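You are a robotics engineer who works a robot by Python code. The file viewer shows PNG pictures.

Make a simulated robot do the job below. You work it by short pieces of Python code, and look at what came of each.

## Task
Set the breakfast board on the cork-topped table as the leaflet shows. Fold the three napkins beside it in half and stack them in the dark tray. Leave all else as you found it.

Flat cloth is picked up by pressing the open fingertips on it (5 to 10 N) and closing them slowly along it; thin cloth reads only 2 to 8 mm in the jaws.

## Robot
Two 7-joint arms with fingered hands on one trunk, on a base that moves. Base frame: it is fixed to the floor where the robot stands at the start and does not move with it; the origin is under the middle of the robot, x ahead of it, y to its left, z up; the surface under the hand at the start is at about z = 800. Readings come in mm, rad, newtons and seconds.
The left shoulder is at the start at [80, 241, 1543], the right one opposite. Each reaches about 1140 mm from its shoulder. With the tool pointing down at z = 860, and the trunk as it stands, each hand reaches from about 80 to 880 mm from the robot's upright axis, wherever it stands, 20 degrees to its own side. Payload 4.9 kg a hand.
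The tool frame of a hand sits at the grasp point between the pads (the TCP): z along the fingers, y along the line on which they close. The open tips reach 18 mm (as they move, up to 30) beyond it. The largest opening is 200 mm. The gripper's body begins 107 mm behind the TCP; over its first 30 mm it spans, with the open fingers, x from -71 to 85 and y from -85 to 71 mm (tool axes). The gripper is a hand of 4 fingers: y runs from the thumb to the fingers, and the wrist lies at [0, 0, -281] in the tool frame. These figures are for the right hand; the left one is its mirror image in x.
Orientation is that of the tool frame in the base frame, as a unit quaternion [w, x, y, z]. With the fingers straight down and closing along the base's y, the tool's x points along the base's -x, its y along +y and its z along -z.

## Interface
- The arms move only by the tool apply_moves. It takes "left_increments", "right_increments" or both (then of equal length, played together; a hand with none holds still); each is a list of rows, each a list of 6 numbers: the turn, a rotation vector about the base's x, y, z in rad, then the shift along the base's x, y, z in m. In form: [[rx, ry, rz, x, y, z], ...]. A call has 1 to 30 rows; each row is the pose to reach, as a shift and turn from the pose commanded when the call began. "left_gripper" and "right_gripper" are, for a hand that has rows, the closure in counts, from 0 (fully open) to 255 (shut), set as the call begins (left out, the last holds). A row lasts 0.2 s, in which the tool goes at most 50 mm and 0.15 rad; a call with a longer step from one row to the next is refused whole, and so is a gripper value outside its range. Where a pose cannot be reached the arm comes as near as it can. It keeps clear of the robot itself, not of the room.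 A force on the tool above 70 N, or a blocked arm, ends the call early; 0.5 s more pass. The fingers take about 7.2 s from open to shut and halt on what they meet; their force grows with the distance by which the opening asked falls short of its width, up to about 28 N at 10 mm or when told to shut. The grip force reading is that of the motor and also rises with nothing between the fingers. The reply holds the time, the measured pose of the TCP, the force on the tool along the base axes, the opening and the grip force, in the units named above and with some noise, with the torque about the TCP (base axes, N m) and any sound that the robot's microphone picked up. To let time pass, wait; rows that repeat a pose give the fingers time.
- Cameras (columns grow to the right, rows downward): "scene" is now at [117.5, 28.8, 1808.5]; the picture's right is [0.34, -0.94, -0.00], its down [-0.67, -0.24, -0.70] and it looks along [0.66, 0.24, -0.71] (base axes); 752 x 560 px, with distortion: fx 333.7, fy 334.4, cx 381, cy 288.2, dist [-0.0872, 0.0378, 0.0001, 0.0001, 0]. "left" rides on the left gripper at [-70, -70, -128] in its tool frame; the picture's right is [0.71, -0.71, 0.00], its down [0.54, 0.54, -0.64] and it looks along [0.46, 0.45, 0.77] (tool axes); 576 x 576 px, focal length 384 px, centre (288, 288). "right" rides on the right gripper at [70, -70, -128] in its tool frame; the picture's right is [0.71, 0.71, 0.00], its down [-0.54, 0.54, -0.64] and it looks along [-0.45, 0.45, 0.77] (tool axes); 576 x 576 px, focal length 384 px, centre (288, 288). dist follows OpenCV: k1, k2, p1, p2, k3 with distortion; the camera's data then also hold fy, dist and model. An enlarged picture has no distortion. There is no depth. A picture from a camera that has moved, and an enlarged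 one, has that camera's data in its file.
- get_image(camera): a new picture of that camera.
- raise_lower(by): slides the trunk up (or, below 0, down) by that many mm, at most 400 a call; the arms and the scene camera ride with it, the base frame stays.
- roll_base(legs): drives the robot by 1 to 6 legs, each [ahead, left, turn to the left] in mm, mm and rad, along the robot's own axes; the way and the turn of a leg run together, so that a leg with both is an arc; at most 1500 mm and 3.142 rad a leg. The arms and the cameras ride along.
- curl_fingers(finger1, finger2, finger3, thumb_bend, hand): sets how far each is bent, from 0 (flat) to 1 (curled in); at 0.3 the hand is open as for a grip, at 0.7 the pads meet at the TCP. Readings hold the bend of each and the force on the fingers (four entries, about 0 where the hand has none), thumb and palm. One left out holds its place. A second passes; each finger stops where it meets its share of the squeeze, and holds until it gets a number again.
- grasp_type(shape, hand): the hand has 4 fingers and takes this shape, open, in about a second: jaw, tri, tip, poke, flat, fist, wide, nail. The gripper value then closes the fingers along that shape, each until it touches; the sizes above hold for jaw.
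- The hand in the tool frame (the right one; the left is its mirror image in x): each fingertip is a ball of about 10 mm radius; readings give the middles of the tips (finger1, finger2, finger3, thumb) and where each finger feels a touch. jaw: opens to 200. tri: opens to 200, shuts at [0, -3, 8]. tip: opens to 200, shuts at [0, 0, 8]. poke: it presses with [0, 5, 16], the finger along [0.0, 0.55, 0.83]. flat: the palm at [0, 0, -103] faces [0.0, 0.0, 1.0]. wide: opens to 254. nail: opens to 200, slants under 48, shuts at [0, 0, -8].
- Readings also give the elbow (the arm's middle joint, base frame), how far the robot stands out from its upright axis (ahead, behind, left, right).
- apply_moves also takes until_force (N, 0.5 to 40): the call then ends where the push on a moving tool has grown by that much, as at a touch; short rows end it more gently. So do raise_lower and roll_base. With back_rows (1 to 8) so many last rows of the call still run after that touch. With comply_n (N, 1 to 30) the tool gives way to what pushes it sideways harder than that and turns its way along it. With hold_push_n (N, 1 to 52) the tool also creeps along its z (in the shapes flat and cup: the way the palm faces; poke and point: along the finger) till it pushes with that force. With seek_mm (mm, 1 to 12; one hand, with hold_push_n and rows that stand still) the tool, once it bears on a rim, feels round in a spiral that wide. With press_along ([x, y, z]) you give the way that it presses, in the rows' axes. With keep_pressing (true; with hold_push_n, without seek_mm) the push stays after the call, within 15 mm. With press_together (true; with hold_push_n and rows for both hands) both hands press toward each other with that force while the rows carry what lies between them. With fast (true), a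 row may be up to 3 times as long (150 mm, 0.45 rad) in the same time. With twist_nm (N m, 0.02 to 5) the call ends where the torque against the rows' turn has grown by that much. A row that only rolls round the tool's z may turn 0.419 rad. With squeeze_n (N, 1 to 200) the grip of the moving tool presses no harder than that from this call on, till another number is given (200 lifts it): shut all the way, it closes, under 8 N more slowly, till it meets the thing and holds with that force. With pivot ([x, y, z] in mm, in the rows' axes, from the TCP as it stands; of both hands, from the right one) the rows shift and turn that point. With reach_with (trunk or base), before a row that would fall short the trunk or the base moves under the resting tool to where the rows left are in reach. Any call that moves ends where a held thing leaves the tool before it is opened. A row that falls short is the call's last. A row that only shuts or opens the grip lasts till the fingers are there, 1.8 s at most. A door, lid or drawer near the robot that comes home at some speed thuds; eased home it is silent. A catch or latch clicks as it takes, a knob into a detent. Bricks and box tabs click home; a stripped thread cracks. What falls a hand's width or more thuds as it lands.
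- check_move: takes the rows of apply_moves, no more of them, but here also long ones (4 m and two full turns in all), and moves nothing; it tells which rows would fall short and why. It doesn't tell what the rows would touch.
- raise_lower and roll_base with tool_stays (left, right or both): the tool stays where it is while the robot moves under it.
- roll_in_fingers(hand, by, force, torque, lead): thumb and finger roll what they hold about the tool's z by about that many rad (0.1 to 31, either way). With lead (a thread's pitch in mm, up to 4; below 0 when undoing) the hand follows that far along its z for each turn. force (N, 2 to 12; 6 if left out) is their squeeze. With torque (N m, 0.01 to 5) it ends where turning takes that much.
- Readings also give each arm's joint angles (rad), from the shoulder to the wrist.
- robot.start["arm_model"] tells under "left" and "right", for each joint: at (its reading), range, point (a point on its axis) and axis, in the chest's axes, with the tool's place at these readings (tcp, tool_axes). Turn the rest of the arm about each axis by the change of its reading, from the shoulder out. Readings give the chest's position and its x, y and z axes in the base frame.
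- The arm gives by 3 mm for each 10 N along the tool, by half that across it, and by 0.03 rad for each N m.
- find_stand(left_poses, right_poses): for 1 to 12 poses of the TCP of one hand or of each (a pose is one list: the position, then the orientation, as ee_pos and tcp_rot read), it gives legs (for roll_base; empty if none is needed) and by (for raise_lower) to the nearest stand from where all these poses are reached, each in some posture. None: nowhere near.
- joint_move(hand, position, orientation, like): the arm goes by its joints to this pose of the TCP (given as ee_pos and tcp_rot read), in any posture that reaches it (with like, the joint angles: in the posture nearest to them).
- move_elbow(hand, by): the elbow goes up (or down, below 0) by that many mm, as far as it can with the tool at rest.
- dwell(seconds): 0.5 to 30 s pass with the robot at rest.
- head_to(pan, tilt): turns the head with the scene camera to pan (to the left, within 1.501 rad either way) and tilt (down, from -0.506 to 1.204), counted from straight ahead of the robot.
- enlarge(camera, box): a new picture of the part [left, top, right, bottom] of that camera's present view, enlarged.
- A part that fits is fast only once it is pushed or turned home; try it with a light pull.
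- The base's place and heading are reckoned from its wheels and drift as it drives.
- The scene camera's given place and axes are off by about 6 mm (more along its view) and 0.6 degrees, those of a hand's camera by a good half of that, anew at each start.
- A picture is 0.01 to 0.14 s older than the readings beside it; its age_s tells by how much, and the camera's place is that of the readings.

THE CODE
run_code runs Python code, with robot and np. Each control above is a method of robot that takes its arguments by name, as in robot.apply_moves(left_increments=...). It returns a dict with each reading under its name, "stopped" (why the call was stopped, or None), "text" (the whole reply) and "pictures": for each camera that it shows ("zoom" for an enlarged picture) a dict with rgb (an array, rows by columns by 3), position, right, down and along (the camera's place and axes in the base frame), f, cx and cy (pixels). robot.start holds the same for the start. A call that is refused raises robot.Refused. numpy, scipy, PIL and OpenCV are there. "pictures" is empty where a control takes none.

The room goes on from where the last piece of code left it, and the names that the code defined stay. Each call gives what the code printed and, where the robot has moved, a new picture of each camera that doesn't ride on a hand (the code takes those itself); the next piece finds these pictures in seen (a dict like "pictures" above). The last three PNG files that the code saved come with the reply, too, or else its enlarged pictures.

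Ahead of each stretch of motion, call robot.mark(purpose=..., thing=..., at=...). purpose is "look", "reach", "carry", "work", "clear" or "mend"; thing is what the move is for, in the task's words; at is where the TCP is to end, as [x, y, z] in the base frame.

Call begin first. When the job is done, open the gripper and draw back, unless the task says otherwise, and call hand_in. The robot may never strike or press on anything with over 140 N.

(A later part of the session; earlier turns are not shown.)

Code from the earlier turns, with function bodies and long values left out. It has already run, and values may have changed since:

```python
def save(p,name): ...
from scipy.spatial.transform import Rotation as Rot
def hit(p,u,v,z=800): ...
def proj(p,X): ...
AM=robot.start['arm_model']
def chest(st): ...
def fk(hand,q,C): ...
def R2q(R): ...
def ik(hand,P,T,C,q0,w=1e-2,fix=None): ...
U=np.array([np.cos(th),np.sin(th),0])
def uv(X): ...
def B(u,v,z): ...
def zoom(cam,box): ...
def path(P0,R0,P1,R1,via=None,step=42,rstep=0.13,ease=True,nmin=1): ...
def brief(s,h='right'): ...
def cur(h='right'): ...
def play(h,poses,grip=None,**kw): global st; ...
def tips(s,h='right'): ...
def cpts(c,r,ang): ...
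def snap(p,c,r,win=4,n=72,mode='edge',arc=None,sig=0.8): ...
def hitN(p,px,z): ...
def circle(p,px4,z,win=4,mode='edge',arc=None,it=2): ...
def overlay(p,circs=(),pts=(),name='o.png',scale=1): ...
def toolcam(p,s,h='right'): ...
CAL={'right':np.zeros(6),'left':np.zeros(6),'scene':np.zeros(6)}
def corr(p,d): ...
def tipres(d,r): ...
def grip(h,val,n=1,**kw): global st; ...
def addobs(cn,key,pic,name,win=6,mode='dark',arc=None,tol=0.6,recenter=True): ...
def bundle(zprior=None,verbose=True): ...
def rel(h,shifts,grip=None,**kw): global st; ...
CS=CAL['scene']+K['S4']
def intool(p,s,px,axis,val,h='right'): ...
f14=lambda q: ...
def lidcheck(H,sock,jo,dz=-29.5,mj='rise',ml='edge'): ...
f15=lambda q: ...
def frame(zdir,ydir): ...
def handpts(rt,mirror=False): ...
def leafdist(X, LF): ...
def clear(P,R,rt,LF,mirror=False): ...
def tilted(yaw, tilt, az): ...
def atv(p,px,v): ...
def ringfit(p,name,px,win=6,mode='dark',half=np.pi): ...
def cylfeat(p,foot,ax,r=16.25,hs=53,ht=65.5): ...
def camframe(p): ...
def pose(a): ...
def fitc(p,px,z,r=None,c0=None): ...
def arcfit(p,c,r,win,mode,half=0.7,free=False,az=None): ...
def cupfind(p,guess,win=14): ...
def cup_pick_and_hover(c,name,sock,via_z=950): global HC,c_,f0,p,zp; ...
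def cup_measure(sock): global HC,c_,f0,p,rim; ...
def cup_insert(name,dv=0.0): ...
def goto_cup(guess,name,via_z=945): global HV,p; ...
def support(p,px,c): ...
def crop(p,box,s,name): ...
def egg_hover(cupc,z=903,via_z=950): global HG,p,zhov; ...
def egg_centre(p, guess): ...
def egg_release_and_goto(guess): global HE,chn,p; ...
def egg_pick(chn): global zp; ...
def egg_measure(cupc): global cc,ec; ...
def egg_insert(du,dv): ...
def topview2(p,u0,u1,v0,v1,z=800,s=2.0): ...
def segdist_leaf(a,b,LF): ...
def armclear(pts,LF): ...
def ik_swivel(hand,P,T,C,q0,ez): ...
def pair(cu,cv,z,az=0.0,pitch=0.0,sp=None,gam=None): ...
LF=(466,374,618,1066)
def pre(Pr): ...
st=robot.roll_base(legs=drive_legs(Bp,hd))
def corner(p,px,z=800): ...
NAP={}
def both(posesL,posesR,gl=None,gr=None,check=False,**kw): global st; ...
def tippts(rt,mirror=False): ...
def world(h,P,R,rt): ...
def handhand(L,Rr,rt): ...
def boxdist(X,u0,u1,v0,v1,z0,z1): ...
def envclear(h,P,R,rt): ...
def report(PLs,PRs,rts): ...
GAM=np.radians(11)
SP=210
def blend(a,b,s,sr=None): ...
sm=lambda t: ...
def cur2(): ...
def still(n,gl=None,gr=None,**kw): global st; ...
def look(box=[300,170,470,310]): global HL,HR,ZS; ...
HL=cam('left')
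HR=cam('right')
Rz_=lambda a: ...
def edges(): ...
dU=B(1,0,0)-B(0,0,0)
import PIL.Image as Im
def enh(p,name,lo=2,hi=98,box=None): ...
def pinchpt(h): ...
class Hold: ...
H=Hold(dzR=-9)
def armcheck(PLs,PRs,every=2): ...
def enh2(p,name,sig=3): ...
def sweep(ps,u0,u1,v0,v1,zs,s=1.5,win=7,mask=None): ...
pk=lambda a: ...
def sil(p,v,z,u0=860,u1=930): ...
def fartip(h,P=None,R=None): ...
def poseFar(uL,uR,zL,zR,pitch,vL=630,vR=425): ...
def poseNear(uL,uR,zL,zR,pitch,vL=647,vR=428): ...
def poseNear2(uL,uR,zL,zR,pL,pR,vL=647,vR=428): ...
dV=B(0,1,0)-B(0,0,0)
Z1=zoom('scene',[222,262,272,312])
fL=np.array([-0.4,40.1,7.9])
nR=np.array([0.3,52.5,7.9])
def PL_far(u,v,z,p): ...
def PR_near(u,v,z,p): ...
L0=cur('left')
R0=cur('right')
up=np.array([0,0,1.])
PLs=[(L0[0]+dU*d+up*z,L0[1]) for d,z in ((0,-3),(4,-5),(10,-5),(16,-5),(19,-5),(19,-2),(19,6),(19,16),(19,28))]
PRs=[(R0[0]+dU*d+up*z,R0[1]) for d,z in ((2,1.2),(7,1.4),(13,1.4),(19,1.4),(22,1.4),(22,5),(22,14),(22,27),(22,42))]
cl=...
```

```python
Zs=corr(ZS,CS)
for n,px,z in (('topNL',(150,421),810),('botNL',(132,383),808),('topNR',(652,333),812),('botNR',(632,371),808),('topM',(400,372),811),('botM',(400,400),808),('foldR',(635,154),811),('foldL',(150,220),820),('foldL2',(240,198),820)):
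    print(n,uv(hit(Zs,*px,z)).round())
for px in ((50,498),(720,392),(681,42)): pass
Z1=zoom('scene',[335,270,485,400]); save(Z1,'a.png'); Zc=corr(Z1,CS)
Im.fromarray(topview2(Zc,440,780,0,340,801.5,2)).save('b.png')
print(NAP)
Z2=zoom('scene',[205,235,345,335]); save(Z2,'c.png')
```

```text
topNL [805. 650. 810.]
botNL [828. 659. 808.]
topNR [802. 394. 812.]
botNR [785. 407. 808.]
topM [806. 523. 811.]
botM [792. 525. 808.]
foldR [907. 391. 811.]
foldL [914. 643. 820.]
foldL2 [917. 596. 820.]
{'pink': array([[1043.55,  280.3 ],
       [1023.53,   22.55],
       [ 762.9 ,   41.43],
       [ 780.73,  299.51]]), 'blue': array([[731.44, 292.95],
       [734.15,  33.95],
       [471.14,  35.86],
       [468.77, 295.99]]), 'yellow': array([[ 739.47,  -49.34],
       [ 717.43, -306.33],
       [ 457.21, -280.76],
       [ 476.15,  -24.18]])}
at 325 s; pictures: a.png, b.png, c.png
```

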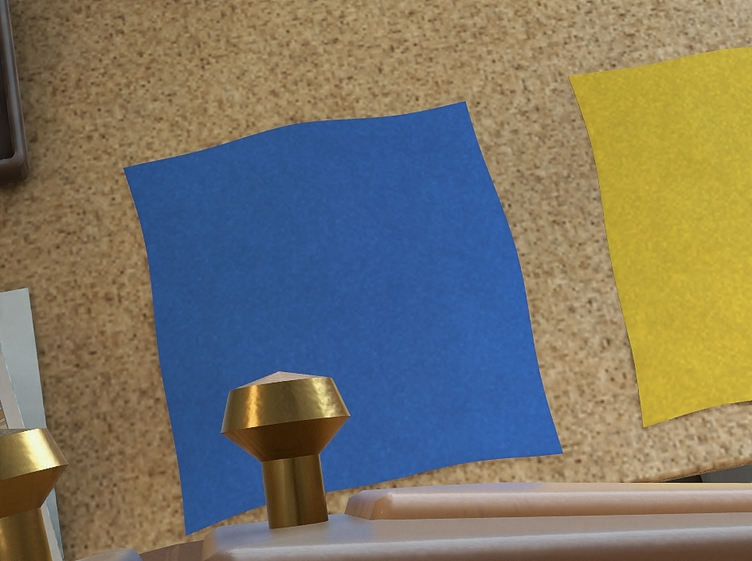

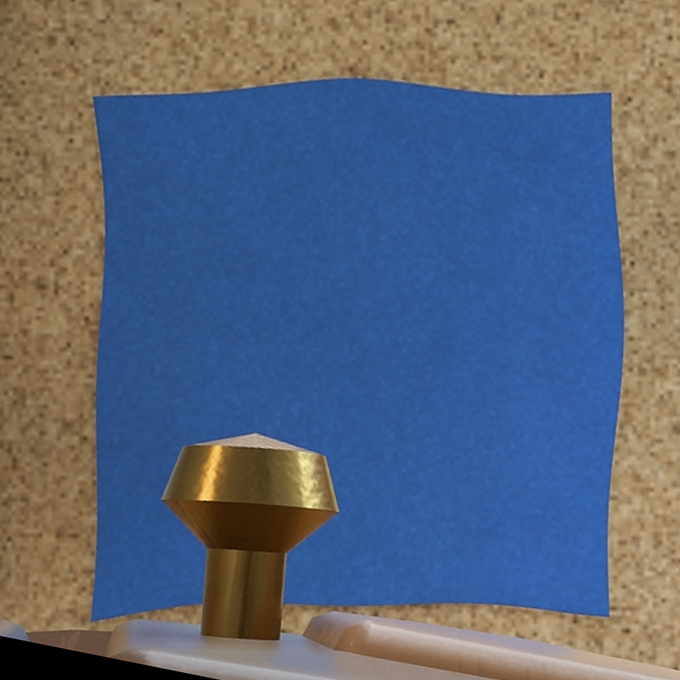

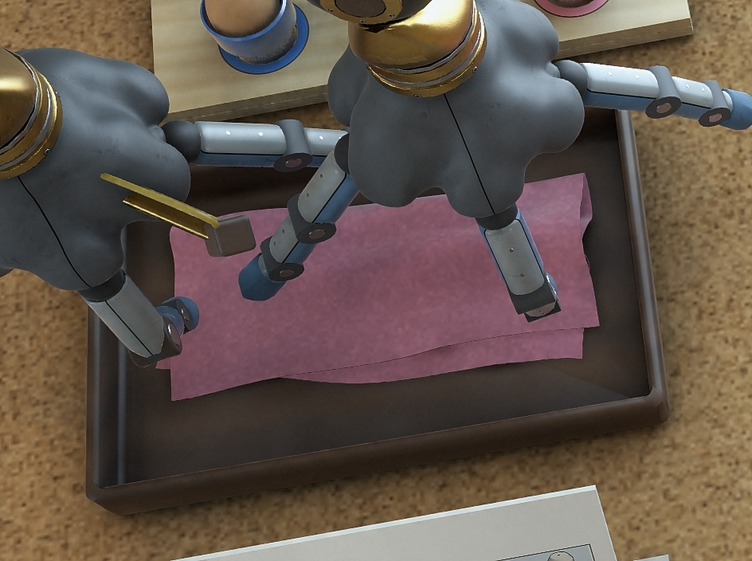

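```python
print(SP,np.degrees(GAM))
Hr=corr(HR,CAL['right'])
for px in ((505,377),(190,490),(170,489),(540,480)):
    print(px,uv(hit(Hr,*px,803)).round())
Zl=zoom('scene',[280,310,360,400]); save(Zl,'a.png')
Zlc=corr(Zl,CS)
save(zoom('right',[150,360,576,576]),'b.png')
```

```text
210 11.0
(505, 377) [658. 376. 803.]
(190, 490) [644. 710. 803.]
(170, 489) [658. 727. 803.]
(540, 480) [470. 391. 803.]
at 325 s; pictures: a.png, b.png
```

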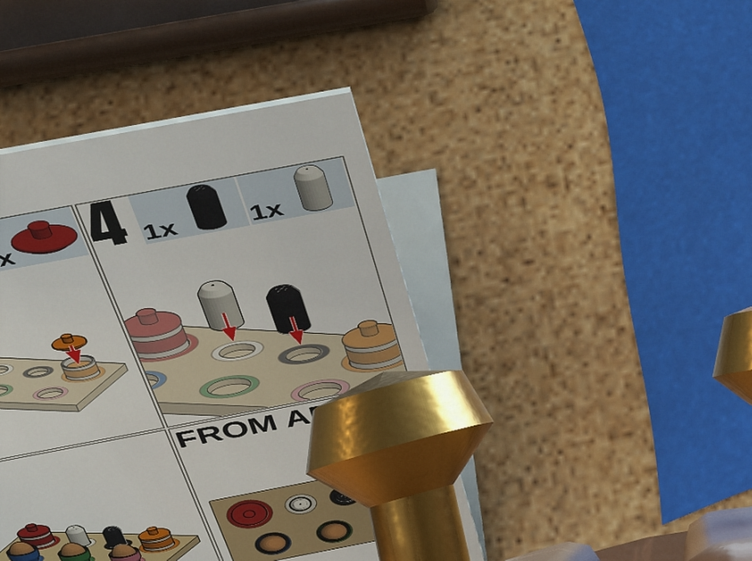

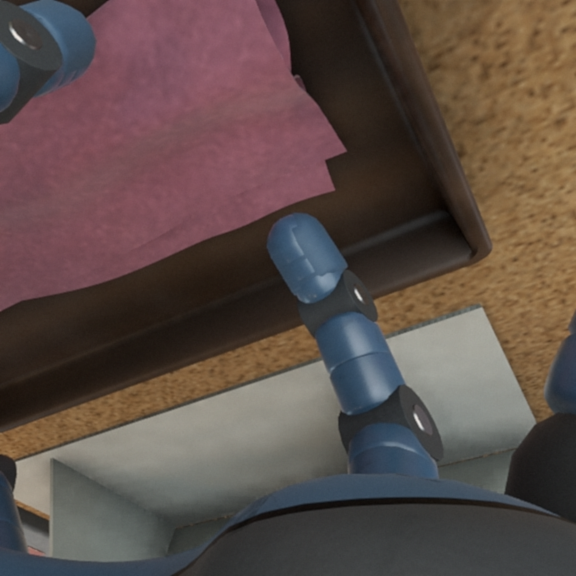

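```python
def pairpath(goal,via,step=42,n_rot=None):
    """both hands from where they are to the goal pair; the mid point follows a rounded path"""
    L0=cur('left'); R0=cur('right'); L1=goal['left']; R1=goal['right']
    M0=(L0[0]+R0[0])/2; M1=(L1[0]+R1[0])/2
    pts=[p for p,_ in path(M0,np.eye(3),M1,np.eye(3),via=[B(*w) for w in via],step=step)]
    n=len(pts); nr=n_rot or max(2,n-3); PLs=[];PRs=[]
    for i,M in enumerate(pts):
        f=sm(min(1,(i+1)/nr))
        PLs.append((M+(L0[0]-M0)*(1-f)+(L1[0]-M1)*f,blend(L0,L1,f)[1])); PRs.append((M+(R0[0]-M0)*(1-f)+(R1[0]-M1)*f,blend(R0,R1,f)[1]))
    return PLs,PRs
G=pair(603.7,163,826,az=np.radians(0.3),sp=206)
PLs,PRs=pairpath(G,[(850,490,895),(770,240,895),(640,165,875),(603.7,163,850)])
report(PLs,PRs,47)
armcheck(PLs,PRs,2)
print(both(PLs,PRs,check=True)[:400])
```

```text
[866. 621. 878.] [858. 420. 872.] rt 47 hh 13 {'leaf': 168, 'tray': 38, 'board': 69, 'holder': 408}
[857. 598. 889.] [849. 396. 884.] rt 47 hh 13 {'leaf': 157, 'tray': 35, 'board': 80, 'holder': 388}
[844. 561. 894.] [837. 359. 890.] rt 47 hh 13 {'leaf': 145, 'tray': 37, 'board': 94, 'holder': 357}
[832. 524. 896.] [825. 321. 892.] rt 47 hh 12 {'leaf': 133, 'tray': 47, 'board': 106, 'holder': 326}
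[819. 486. 897.] [814. 283. 893.] rt 47 hh 12 {'leaf': 123, 'tray': 48, 'board': 118, 'holder': 296}
[806. 449. 896.] [802. 246. 894.] rt 47 hh 12 {'leaf': 112, 'tray': 43, 'board': 130, 'holder': 269}
[791. 413. 895.] [788. 208. 893.] rt 47 hh 12 {'leaf': 99, 'tray': 41, 'board': 144, 'holder': 246}
[773. 378. 894.] [771. 173. 893.] rt 47 hh 11 {'leaf': 83, 'tray': 41, 'board': 160, 'holder': 231}
[750. 345. 891.] [750. 140. 891.] rt 47 hh 11 {'leaf': 71, 'tray': 40, 'board': 180, 'holder': 227}
[722. 317. 888.] [723. 112. 887.] rt 47 hh 11 {'leaf': 64, 'tray': 45, 'board': 206, 'holder': 235}
[689. 297. 882.] [690.  91. 882.] rt 47 hh 11 {'leaf': 53, 'tray': 56, 'board': 238, 'holder': 256}
[654. 279. 875.] [655.  73. 875.] rt 47 hh 11 {'leaf': 42, 'tray': 74, 'board': 270, 'holder': 283}
[620. 267. 861.] [621.  61. 861.] rt 47 hh 11 {'leaf': 40, 'tray': 90, 'board': 299, 'holder': 312}
[604. 266. 840.] [605.  60. 840.] rt 47 hh 11 {'leaf': 38, 'tray': 93, 'board': 310, 'holder': 317}
[603. 266. 826.] [604.  60. 826.] rt 47 hh 11 {'leaf': 43, 'tray': 90, 'board': 308, 'holder': 312}
left [(0, 0.0, 129, 1319), (2, 0.0, 132, 1310), (4, 0.0, 125, 1289), (6, 0.0, 114, 1265), (8, 0.0, 96, 1240), (10, 0.0, 64, 1214), (12, 0.0, 34, 1191), (14, 0.0, 10, 1183)] [ 0.74  0.68 -2.21  1.9   0.53 -1.47  1.73]
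right [(0, 0.0, 195, 1361), (2, 0.0, 185, 1377), (4, 0.0, 184, 1390), (6, 0.0, 205, 1404), (8, 0.0, 233, 1415), (10, 0.0, 253, 1413), (12, 0.0, 267, 1385), (14, 0.0, 262, 1326)] [ 1.06  1.13 -2.57  2.08  0.59 -1.1  -1.81]
every row is in reach
left fingertips at the last pose, as now bent (base frame): [[644.0, -11.0, 839.0], [685.0, 134.0, 818.0], [647.0, 280.0, 838.0], [605.0, 135.0, 818.0]]
right fingertips at the last pose, as now bent (base frame): [[601.0, -213.0, 839.0], [551.0, -66.0, 818.0], [606.0, 77.0, 837.0], [656.0, -68.0, 818.0]]
at 325 s; pictures: scene
```

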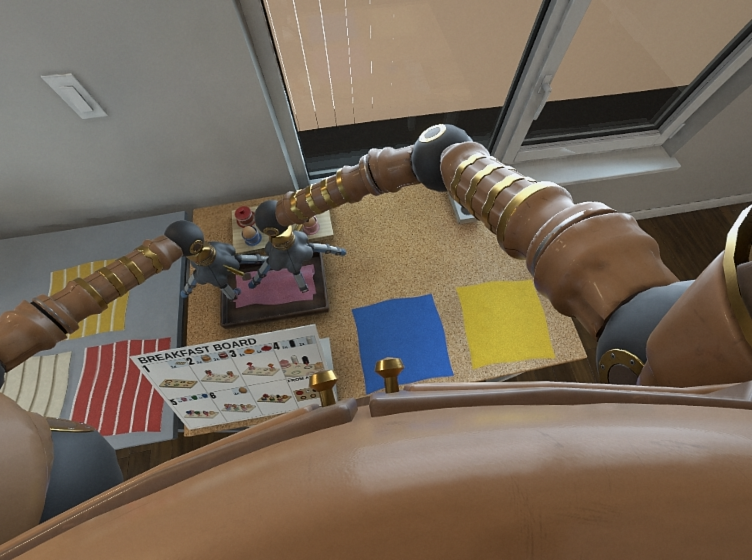

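```python
C=chest(st); print(np.array(AM['left']['range']).round(2).tolist()); print(np.array(AM['right']['range']).round(2).tolist())
for ez in (1321,1360,1400,1440):
    q,e,pts=ik_swivel('left',*cur('left'),C,np.array(st['left_joint angles']),ez)
    q0=q.copy(); z0=pts[3][2]; out=[]
    for i,(P,R) in enumerate(PLs):
        q,e,pts=ik('left',P,R,C,q); out.append(round(armclear(pts,LF)))
    print(ez,round(z0),q0.round(2),'->',round(pts[3][2]),uv(pts[3]).round(),q.round(2),round(e,1),out[-6:])
print('pink now vs then: elbow at pink pinch was 1276')
```

```text
[[-1.87, 1.87], [-1.15, 2.16], [-2.57, 2.57], [0.03, 2.57], [-2.86, 2.86], [-2.01, 2.01], [-3.0, 3.0]]
[[-1.87, 1.87], [-1.15, 2.16], [-2.57, 2.57], [0.03, 2.57], [-2.86, 2.86], [-2.01, 2.01], [-3.0, 3.0]]
1321 1321 [ 1.16  1.09 -2.05  1.67  0.92 -1.12  0.96] -> 1185 [ 569.  672. 1185.] [ 0.73  0.69 -2.21  1.9   0.54 -1.47  1.74] 0.0 [83, 65, 48, 34, 20, 10]
1360 1360 [ 1.09  1.19 -2.15  1.67  0.99 -1.01  1.04] -> 1212 [ 612.  667. 1212.] [ 0.62  0.78 -2.23  1.9   0.6  -1.4   1.85] 0.0 [93, 74, 57, 41, 24, 14]
1400 1400 [ 1.01  1.3  -2.25  1.67  1.05 -0.89  1.13] -> 1243 [ 653.  655. 1243.] [ 0.52  0.88 -2.26  1.9   0.67 -1.31  1.96] 0.0 [98, 81, 65, 49, 30, 19]
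1440 1440 [ 0.92  1.4  -2.36  1.67  1.11 -0.77  1.23] -> 1277 [ 691.  634. 1277.] [ 0.41  0.99 -2.3   1.9   0.73 -1.22  2.07] 0.0 [100, 86, 73, 57, 39, 27]
pink now vs then: elbow at pink pinch was 1276
at 325 s; pictures: none, as the robot has not moved
```

```python
robot.mark(purpose='reach',thing='blue napkin',at=[float(x) for x in G['left'][0]])
st=robot.move_elbow(hand='left',by=115); brief(st,'left')
G=pair(603.7,162,826,az=np.radians(0.3),sp=204)
PLs,PRs=pairpath(G,[(850,490,895),(770,240,895),(640,164,875),(603.7,162,850)])
armcheck(PLs,PRs,2)
print(min(handhand(a,b,47) for a,b in zip(PLs,PRs)))
```

```text
t 326.0 stop None | pos [983.5 436.6 870.6] uv [870.88 632.03 870.6 ] F [-0.8, 0.5, -1.5] w 59.9 g 0.2 | elbow [ 621.56  854.34 1430.  ] q [0.96, 1.368, -2.325, 1.686, 1.072, -0.81, 1.213] chest z 1547.9
left [(0, 0.0, 174, 1430), (2, 0.0, 171, 1426), (4, 0.0, 158, 1405), (6, 0.0, 140, 1380), (8, 0.0, 113, 1352), (10, 0.0, 85, 1320), (12, 0.0, 55, 1283), (14, 0.0, 25, 1264)] [ 0.44  0.95 -2.28  1.9   0.71 -1.26  2.04]
right [(0, 0.0, 196, 1361), (2, 0.0, 185, 1377), (4, 0.0, 184, 1390), (6, 0.0, 205, 1404), (8, 0.0, 233, 1415), (10, 0.0, 253, 1413), (12, 0.0, 267, 1384), (14, 0.0, 262, 1324)] [ 1.06  1.13 -2.57  2.08  0.58 -1.1  -1.82]
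10.333195292798509
at 326 s; pictures: scene
```

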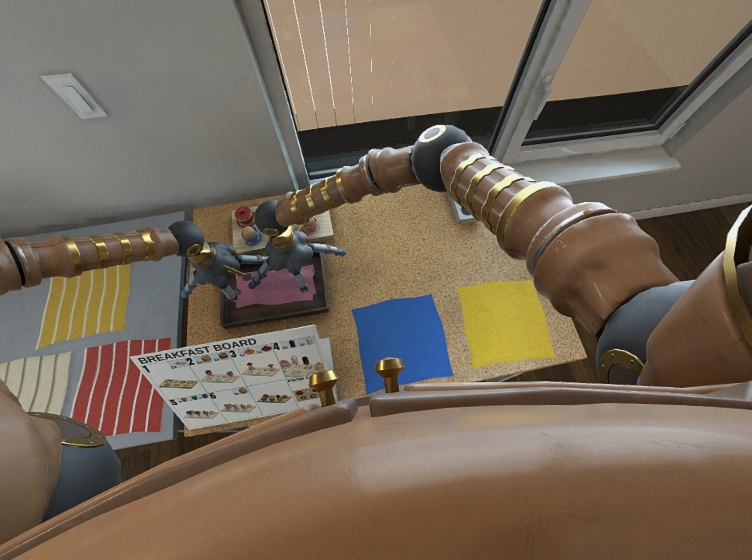

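```python
G=pair(603.7,162,842,az=np.radians(0.3),sp=204)
PLs,PRs=pairpath(G,[(850,490,895),(770,240,895),(640,164,878),(603.7,162,858)])
both(PLs,PRs,gl=167,gr=167)
_,_,pts=fk('left',np.array(st['left_joint angles']),chest(st)); print('arm-leaflet',armclear(pts,LF))
for h in ('left','right'):
    P,R=cur(h); print(h,st[h+'_fingertips'],[uv(P+R@np.array(st[h+'_fingertips'][f])).round(1) for f in (1,3)])
BB=[300,250,490,400]
look(BB)
```

```text
t 330.0 stop None | pos [644.3 132.3 842. ] uv [602.57 263.7  842.  ] F [-0.6, -0.4, -0.5] w 67.3 g 0.1 | elbow [ 667.08  650.35 1259.  ] q [0.492, 0.929, -2.258, 1.948, 0.695, -1.316, 2.011] chest z 1547.9
t 330.0 stop None | pos [602.7 -67.2 842.9] uv [603.47  59.92 842.9 ] F [-0.4, 1.4, -1.0] w 68.8 g 0.1 | elbow [ 569.18 -295.85 1335.  ] q [1.051, 1.154, -2.566, 2.131, 0.572, -1.122, -1.768] chest z 1547.9
arm-leaflet 37.13514831392739
left [[-145.8, -0.1, -12.5], [0.1, 44.2, 7.9], [145.5, -0.4, -11.4], [0.4, -44.3, 8.5]] [array([645.8, 272.7, 834. ]), array([559.1, 255.2, 833.6])]
right [[145.7, 0.4, -13.1], [-0.4, 44.2, 8.0], [-145.6, -0.1, -12.9], [-0.3, -43.6, 8.2]] [array([560.1,  52. , 834.5]), array([646.3,  68.5, 835.1])]
at 330 s; pictures: scene, a.png, b.png, c.png
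```

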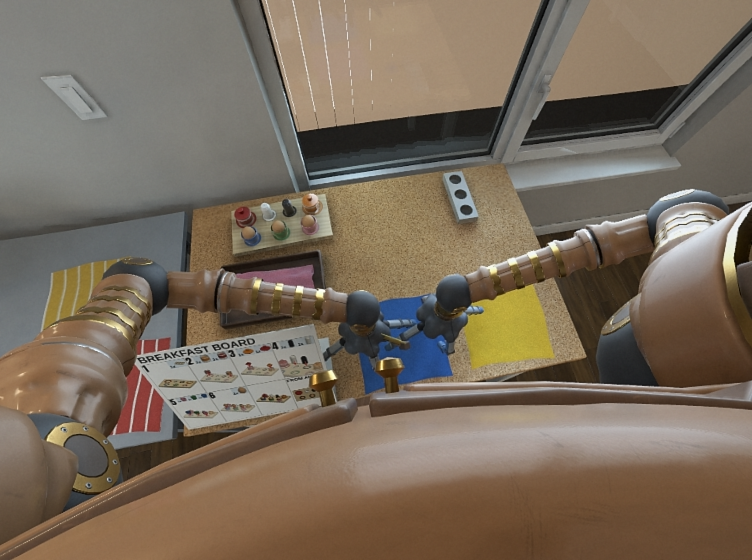

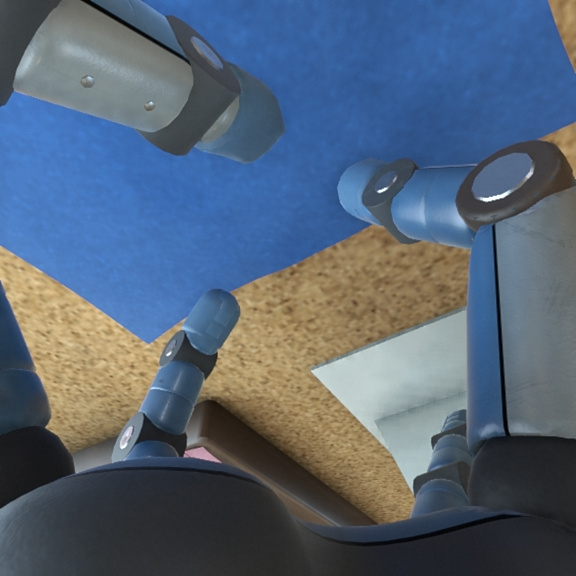

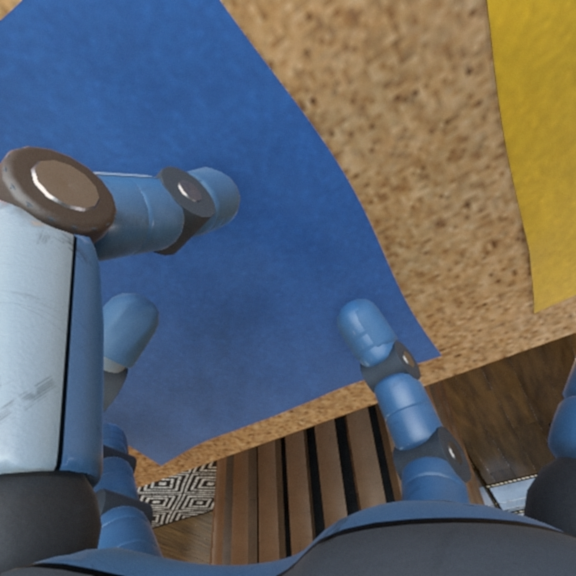

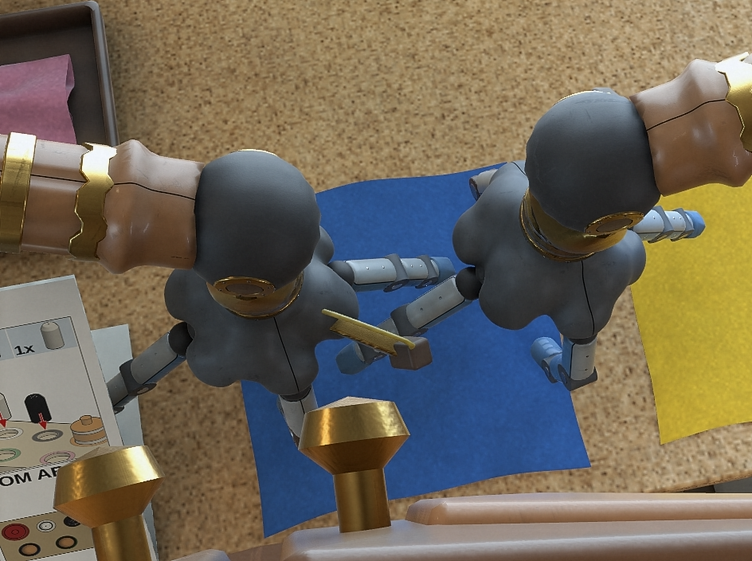

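```python
def level(h,P,R,extra=0.002):
    t=np.array(st[h+'_fingertips']); a,b=R@t[1],R@t[3]
    if a@U<b@U: a,b=b,a            # a far, b near
    d=a-b; ang=np.arctan2(d[2],np.hypot(d[0],d[1]))+extra
    ax=np.cross([0,0,1],d); ax/=np.linalg.norm(ax)
    return P,Rot.from_rotvec(ax*ang).as_matrix()@R
G=pair(603.9,162,818.5,az=np.radians(0.3),sp=204)
Lg=level('left',*G['left']); Rg=level('right',*G['right'])
PLs=[(Lg[0]+up*d,Lg[1]) for d in (14,6,2.5,0.8,0,0)]; PRs=[(Rg[0]+up*d,Rg[1]) for d in (14,6,2.5,0.8,0,0)]
both(PLs,PRs)
for h in ('left','right'):
    P,R=cur(h); print(h,st[h+'_fingertips'],st[h+'_moment'],[uv(P+R@np.array(st[h+'_fingertips'][f])).round(1) for f in (1,3)])
```

```text
t 331.3 stop None | pos [645.3 133.1 819.9] uv [603.38 264.7  819.9 ] F [-0.3, -1.2, 3.2] w 68.1 g 0.0 | elbow [ 662.19  649.31 1252.  ] q [0.492, 0.911, -2.279, 1.897, 0.675, -1.271, 1.99] chest z 1547.6
t 331.3 stop None | pos [603.3 -66.9 819.6] uv [603.99  60.33 819.6 ] F [-1.5, -0.4, 4.3] w 69.2 g 0.0 | elbow [ 555.   -291.71 1314.  ] q [1.077, 1.1, -2.56, 2.066, 0.578, -1.121, -1.84] chest z 1547.6
left [[-145.8, -0.1, -12.5], [0.1, 44.2, 7.9], [145.5, -0.4, -11.4], [0.1, -43.3, 8.3]] [0.12, -0.35, -0.04] [array([646.7, 273.2, 811.9]), array([560.8, 256.5, 811.7])]
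right [[145.7, 0.4, -13.1], [-0.4, 44.2, 8.0], [-145.6, -0.1, -12.9], [-0.3, -43.6, 8.2]] [0.2, -0.13, -0.1] [array([560.6,  52. , 811.8]), array([646.6,  69.2, 811.2])]
at 331 s; pictures: scene
```

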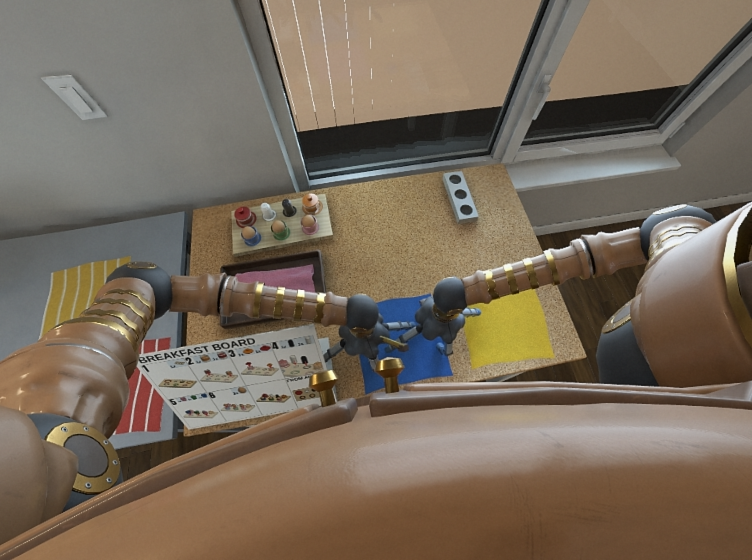

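```python
robot.mark(purpose='work',thing='blue napkin',at=[float(x) for x in Lg[0]])
rows=[[0,0,0,0,0,-0.0006]]*10
st=robot.apply_moves(left_increments=rows,right_increments=rows,left_gripper=215,right_gripper=215,squeeze_n=5)
def show():
    for h in ('left','right'):
        brief(st,h); P,R=cur(h); print('   ',st[h+'_fingertips'],st[h+'_finger forces'],[uv(P+R@np.array(st[h+'_fingertips'][f])).round(1) for f in (1,3)])
show(); look(BB)
```

```text
t 332.8 stop stopped in row 3 (left hand): the held thing left the tool; the commanded pose is now the measured one | pos [644.6 133.1 818.5] uv [602.69 264.55 818.5 ] F [-0.6, -0.8, 1.8] w 36.6 g 0.1 | elbow [ 661.22  649.1  1252.  ] q [0.492, 0.909, -2.281, 1.895, 0.677, -1.269, 1.988] chest z 1547.5
    [[-139.6, 0.5, -8.7], [0.7, 25.9, 7.2], [140.4, 0.0, -8.1], [-0.7, -24.8, 6.8]] [0.0, 0.0, 0.1, 0.1, 0.0, 0.1] [array([627.9, 270.2, 811.1]), array([578.4, 259.1, 811.9])]
t 332.8 stop stopped in row 3 (left hand): the held thing left the tool; the commanded pose is now the measured one | pos [603.7 -67.2 817.7] uv [604.45  60.12 817.7 ] F [-0.5, 0.2, 2.1] w 45.5 g 4.9 | elbow [ 554.79 -290.73 1313.  ] q [1.077, 1.098, -2.562, 2.063, 0.574, -1.121, -1.838] chest z 1547.5
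    [[129.8, -0.1, -1.5], [-0.1, 27.7, 5.1], [-129.9, -0.2, -1.7], [0.0, -28.6, 5.8]] [0.0, 0.0, 0.1, 0.0, 0.4, 0.0] [array([577.3,  54.7, 812.7]), array([632.5,  65.7, 811.8])]
at 333 s; pictures: scene, a.png, b.png, c.png
```

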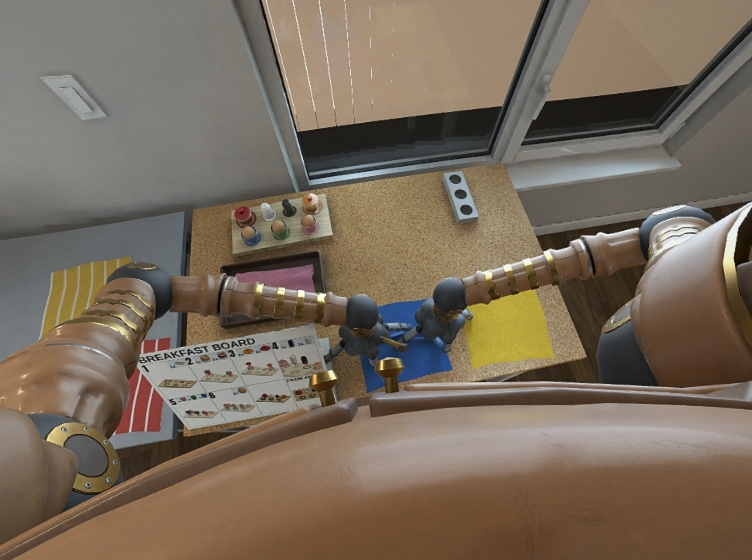

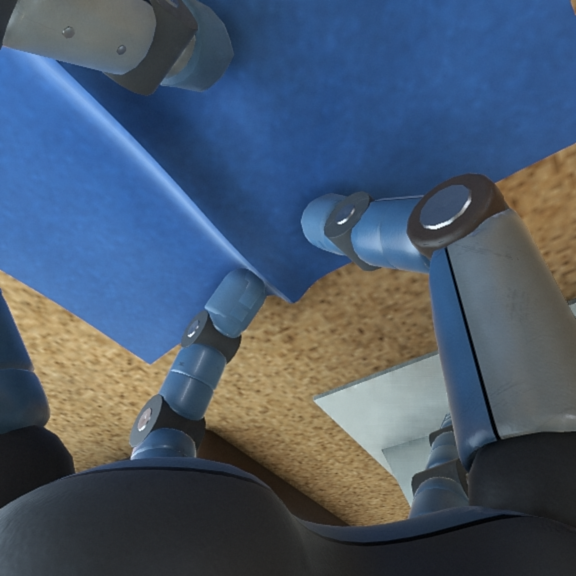

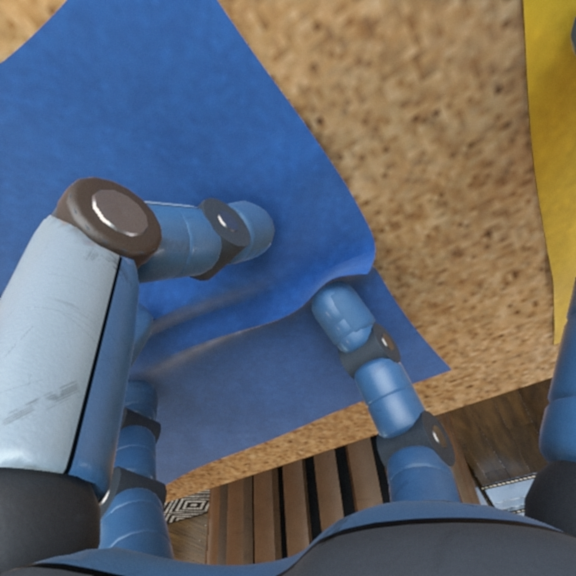

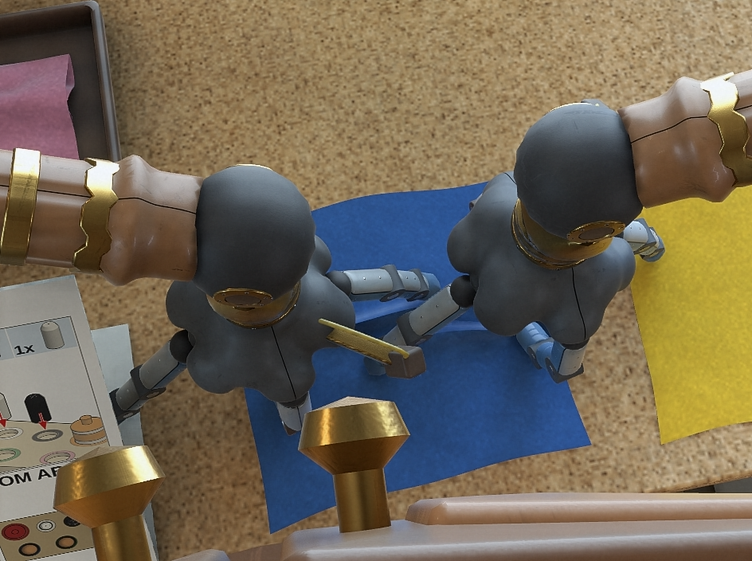

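```python
def edge_u(p,v,u0,u1,mask,z=801.5,far=True):
    us=np.arange(u0,u1,0.25); w=proj(p,[B(u,v,z) for u in us]); a=p['rgb'].astype(float)
    ok=(w[:,0]>=0)&(w[:,0]<a.shape[1]-1)&(w[:,1]>=0)&(w[:,1]<a.shape[0]-1)
    c=a[np.clip(w[:,1].round().astype(int),0,a.shape[0]-1),np.clip(w[:,0].round().astype(int),0,a.shape[1]-1)]
    m=mask(c)&ok
    if not m.any(): return np.nan
    k=np.where(m)[0].max() if far else np.where(m)[0].min()
    k2=k+1 if far else k-1
    return float(us[k]) if 0<=k2<len(us) and ok[k2] else np.nan
bl=lambda c:(c[...,2]>c[...,0]*1.5)&(c[...,2]>60)
Zs=corr(ZS,CS); Hr=corr(HR,CAL['right'])
for v in (285,262,220,160,100,60,42):
    print(v,'far',edge_u(Zs,v,660,760,bl),edge_u(Hr,v,660,760,bl),edge_u(HL,v,660,760,bl),'| near',edge_u(Zs,v,455,540,bl,far=False),edge_u(Hr,v,455,540,bl,far=False),edge_u(HL,v,455,540,bl,far=False))
for n,p,px in (('NR',Zs,(591,444)),('NL',Zs,(271,533)),('NR',Hr,(450,370)),('FL',HL,(151,363))): print(n,uv(hit(p,*px,801.5)).round(1))
for z in (815,822,830): print(z,'apexL',uv(hit(HL,292,302,z)).round(),'apexR',uv(hit(Hr,368,275,z)).round())
```

```text
285 far nan nan 714.5 | near 473.0 475.25 nan
262 far nan nan 715.5 | near 478.25 482.25 nan
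220 far nan nan nan | near nan 486.75 nan
160 far 727.0 nan nan | near 485.25 487.5 nan
100 far 720.5 nan nan | near 489.5 492.0 nan
60 far 719.0 nan nan | near 489.25 456.75 nan
42 far nan nan nan | near 488.75 491.5 nan
NR [488.3  30.5 801.5]
NL [471.9 288.8 801.5]
NR [490.   29.6 801.5]
FL [713.6 286.7 801.5]
815 apexL [612. 283. 815.] apexR [588.  35. 815.]
822 apexL [608. 278. 822.] apexR [593.  33. 822.]
830 apexL [605. 272. 830.] apexR [600.  32. 830.]
at 333 s; pictures: none, as the robot has not moved
```

```python
L0=cur('left'); Rl=level('left',*L0,extra=-0.004)[1] if False else Lg[1]
ax=np.cross([0,0,1],dU); Rl=Rot.from_rotvec(ax*(-0.008)).as_matrix()@Lg[1]
PLs=[(B(u,264.6,z),Rl) for u,z in ((602.7,822.0),(601,823.0),(597.3,822.8),(596.7,820.5),(596.7,818.4),(596.7,818.4))]
play('left',PLs)
show(); look(BB)
Zs=corr(ZS,CS); Hr=corr(HR,CAL['right'])
def edges(mask,vs,c):
    Zs=corr(ZS,CS); Hr=corr(HR,CAL['right'])
    for v in vs:
        print(v,'far',edge_u(Zs,v,c+55,c+155,mask),edge_u(Hr,v,c+55,c+155,mask),edge_u(HL,v,c+55,c+155,mask),'| near',edge_u(Zs,v,c-148,c-60,mask,far=False),edge_u(Hr,v,c-148,c-60,mask,far=False),edge_u(HL,v,c-148,c-60,mask,far=False))
edges(bl,(280,262,220,160,100,60,42),603)
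```

```text
t 334.8 stop None | pos [638.9 134.2 819.6] uv [596.89 264.44 819.6 ] F [0.1, -0.9, 3.2] w 31.1 g 0.1 | elbow [ 659.05  649.66 1250.  ] q [0.497, 0.904, -2.286, 1.906, 0.667, -1.278, 1.997] chest z 1547.6
t 334.8 stop None | pos [638.9 134.2 819.6] uv [596.89 264.44 819.6 ] F [0.1, -0.9, 3.2] w 31.1 g 0.1 | elbow [ 659.05  649.66 1250.  ] q [0.497, 0.904, -2.286, 1.906, 0.667, -1.278, 1.997] chest z 1547.6
    [[-146.8, -0.6, -12.6], [0.0, 24.9, 7.8], [143.1, 0.1, -11.3], [-0.2, -25.1, 8.4]] [0.0, 0.0, 0.1, 0.1, 0.2, 0.0] [array([621.3, 269.2, 811.7]), array([572.3, 259.4, 811.3])]
t 334.8 stop None | pos [603.5 -67.3 817.5] uv [604.27  59.98 817.5 ] F [-0.4, 0.4, 1.3] w 35.5 g 5.2 | elbow [ 554.79 -290.73 1313.  ] q [1.077, 1.096, -2.562, 2.063, 0.574, -1.119, -1.84] chest z 1547.6
    [[121.2, -0.2, 4.0], [0.1, 20.5, 5.2], [-122.1, 0.0, 2.9], [0.0, -22.0, 6.2]] [0.1, 0.0, 0.0, 0.1, 0.1, 0.1] [array([584.2,  55.8, 812.4]), array([625.8,  64.3, 811.2])]
280 far nan nan 714.25 | near 471.25 523.75 nan
262 far nan nan 714.5 | near 475.75 478.5 nan
220 far nan nan nan | near nan 485.5 nan
160 far 725.25 nan nan | near 485.0 487.75 nan
100 far 717.75 nan nan | near 491.75 494.0 nan
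60 far 714.25 711.5 nan | near 492.25 464.0 nan
42 far nan nan nan | near 492.25 494.75 nan
at 335 s; pictures: scene, a.png, b.png, c.png
```

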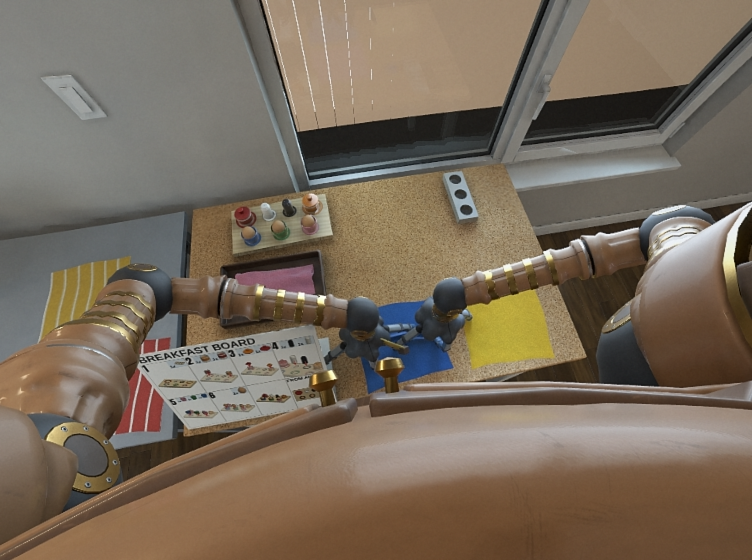

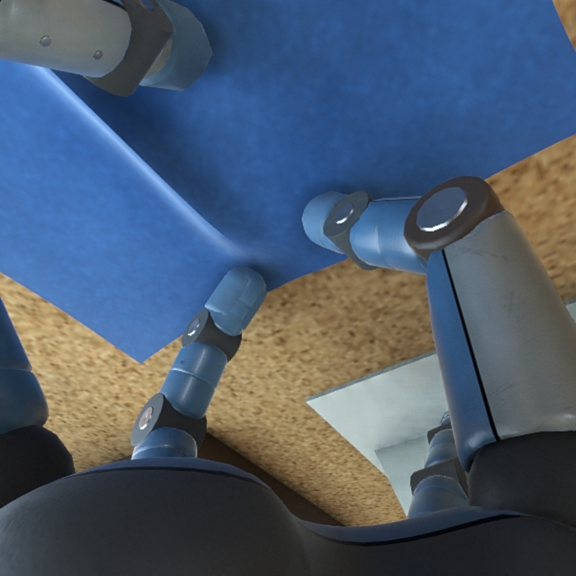

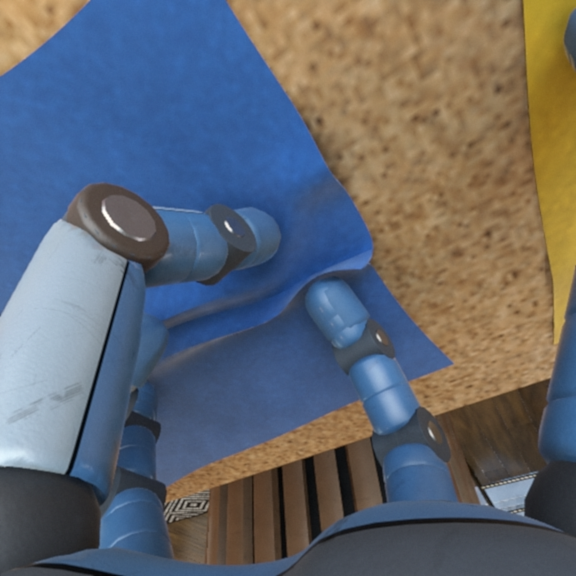

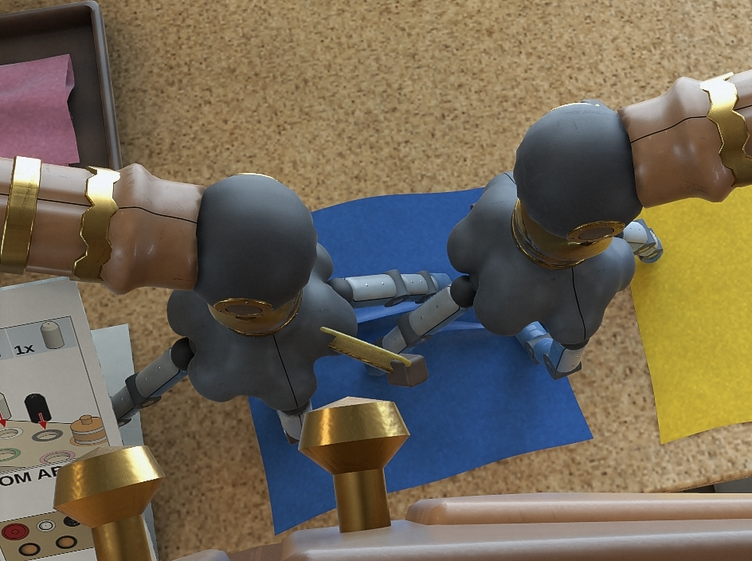

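```python
Z3=zoom('left',[170,170,370,370]); save(Z3,'a.png')
Z2=zoom('right',[210,150,410,350]); save(Z2,'b.png')
a=Z3['rgb'].astype(float); g=a[...,2]; l,h=np.percentile(g[bl(a)],[1,99.5]); Im.fromarray((np.clip((g-l)/(h-l),0,1)*255).astype(np.uint8)).save('c.png')
```

```text
at 335 s; pictures: a.png, b.png, c.png
```

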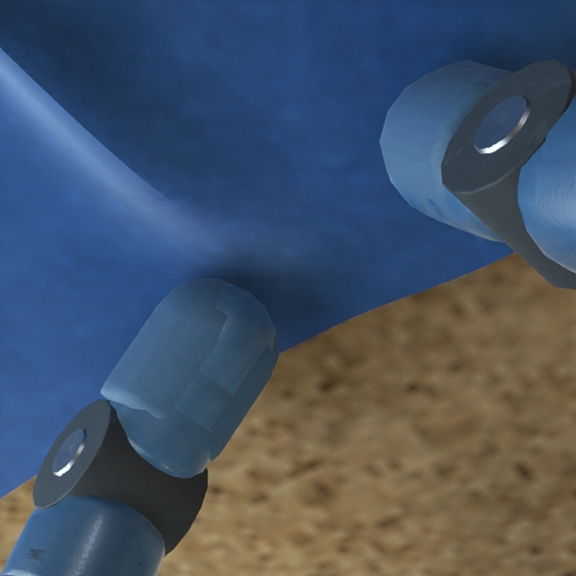

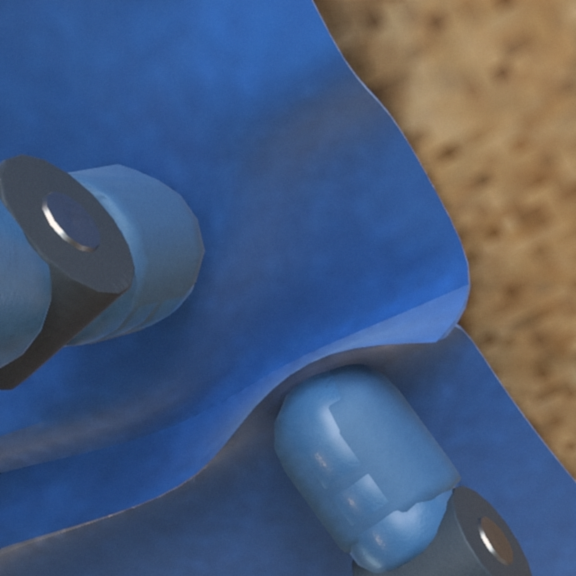

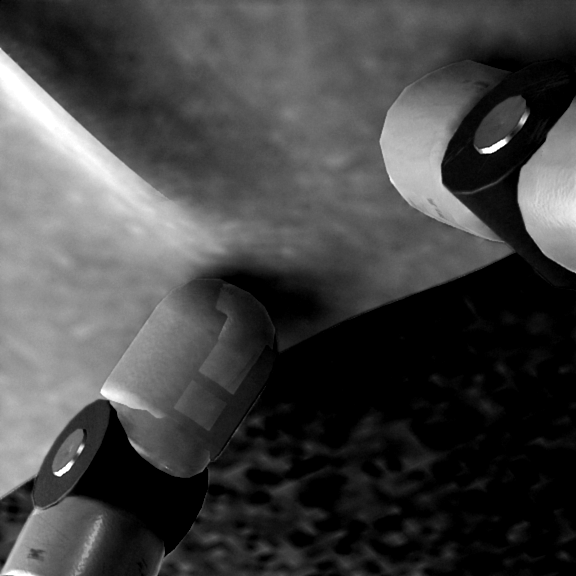

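```python
P,R=cur('left')
def recam(p,P,R,P2,R2):
    q=dict(p); Q=R2@R.T
    q['position']=P2+Q@(p['position']-P)
    for k in ('right','down','along'): q[k]=Q@p[k]
    return q
Gh=pair(603.7,162,842,az=np.radians(0.3),sp=204)
old=recam(HL,P,R,np.array([644.3,132.3,842.0]),Gh['left'][1])
print('flat FL by left cam',uv(hit(old,149,343,801.5)).round(1),'true',NAP['blue'][0])
print('now',uv(hit(HL,143,363,801.5)).round(1))
for px in ((0,246),(75,294)): print('flat far edge',uv(hit(old,*px,801.5)).round(1))
for px in ((0,272),(75,320)): print('now far edge',uv(hit(HL,*px,801.5)).round(1))
for px in ((200,325),(270,287),(300,273),(345,262),(485,177),(570,136)): print('side edge',uv(hit(HL,*px,801.5)).round(1))
for px in ((195,320),(240,287),(300,261),(370,227),(545,137)): print('flat side edge',uv(hit(old,*px,801.5)).round(1))
```

```text
flat FL by left cam [727.5 288.9 801.5] true [731.44 292.95]
now [713.4 284.9 801.5]
flat far edge [736.1 192.1 801.5]
flat far edge [731.7 235.2 801.5]
now far edge [718.9 199.4 801.5]
now far edge [716.5 239.9 801.5]
side edge [663.7 280.  801.5]
side edge [616.8 279.5 801.5]
side edge [599.7 280.5 801.5]
side edge [578.6 286.9 801.5]
side edge [511.7 281.2 801.5]
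side edge [480.5 282.7 801.5]
flat side edge [688.1 289.9 801.5]
flat side edge [648.4 284.3 801.5]
flat side edge [609.9 287.9 801.5]
flat side edge [568.9 289.7 801.5]
flat side edge [486.2 290.9 801.5]
at 335 s; pictures: none, as the robot has not moved
```

```python
rl=[[0,0,0,0,0,-0.0008]]*10; rr=[[0,0,0,0,0,-0.0004]]*10
st=robot.apply_moves(left_increments=rl,right_increments=rr,left_gripper=240,right_gripper=240,squeeze_n=5)
show(); look(BB); edges(bl,(280,262,160,100,60,42),603)
```

```text
t 337.7 stop None | pos [638.3 134.3 817.8] uv [596.28 264.41 817.8 ] F [-0.4, -0.7, 0.5] w 14.8 g 5.3 | elbow [ 658.28  648.47 1249.  ] q [0.496, 0.901, -2.288, 1.902, 0.661, -1.276, 1.998] chest z 1547.5
    [[-122.1, 0.1, 4.4], [0.1, 11.0, 4.3], [121.2, -0.7, 4.4], [-0.4, -11.4, 5.2]] [0.1, 0.1, 0.0, 0.0, 0.1, 0.0] [array([607. , 266.6, 813.5]), array([585.2, 261.8, 812.6])]
t 337.7 stop None | pos [603.5 -67.3 817.5] uv [604.27  59.98 817.5 ] F [-0.4, 0.5, 1.3] w 24.4 g 5.2 | elbow [ 554.79 -290.73 1313.  ] q [1.077, 1.098, -2.562, 2.063, 0.574, -1.119, -1.838] chest z 1547.5
    [[121.2, -0.2, 4.0], [-0.6, 17.4, 4.8], [-122.1, 0.0, 2.9], [0.1, -16.9, 6.6]] [0.1, 0.1, 0.1, 0.0, 0.1, 0.1] [array([587.1,  57.1, 812.8]), array([620.8,  63.2, 810.8])]
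280 far nan nan 707.5 | near 475.75 518.0 nan
262 far nan nan 708.5 | near 479.5 482.75 476.75
160 far 719.5 nan nan | near 487.75 491.0 nan
100 far 712.0 709.0 nan | near 494.0 496.0 nan
60 far nan 706.0 nan | near 494.5 472.0 nan
42 far nan nan nan | near 495.0 497.0 nan
at 338 s; pictures: scene, a.png, b.png, c.png
```

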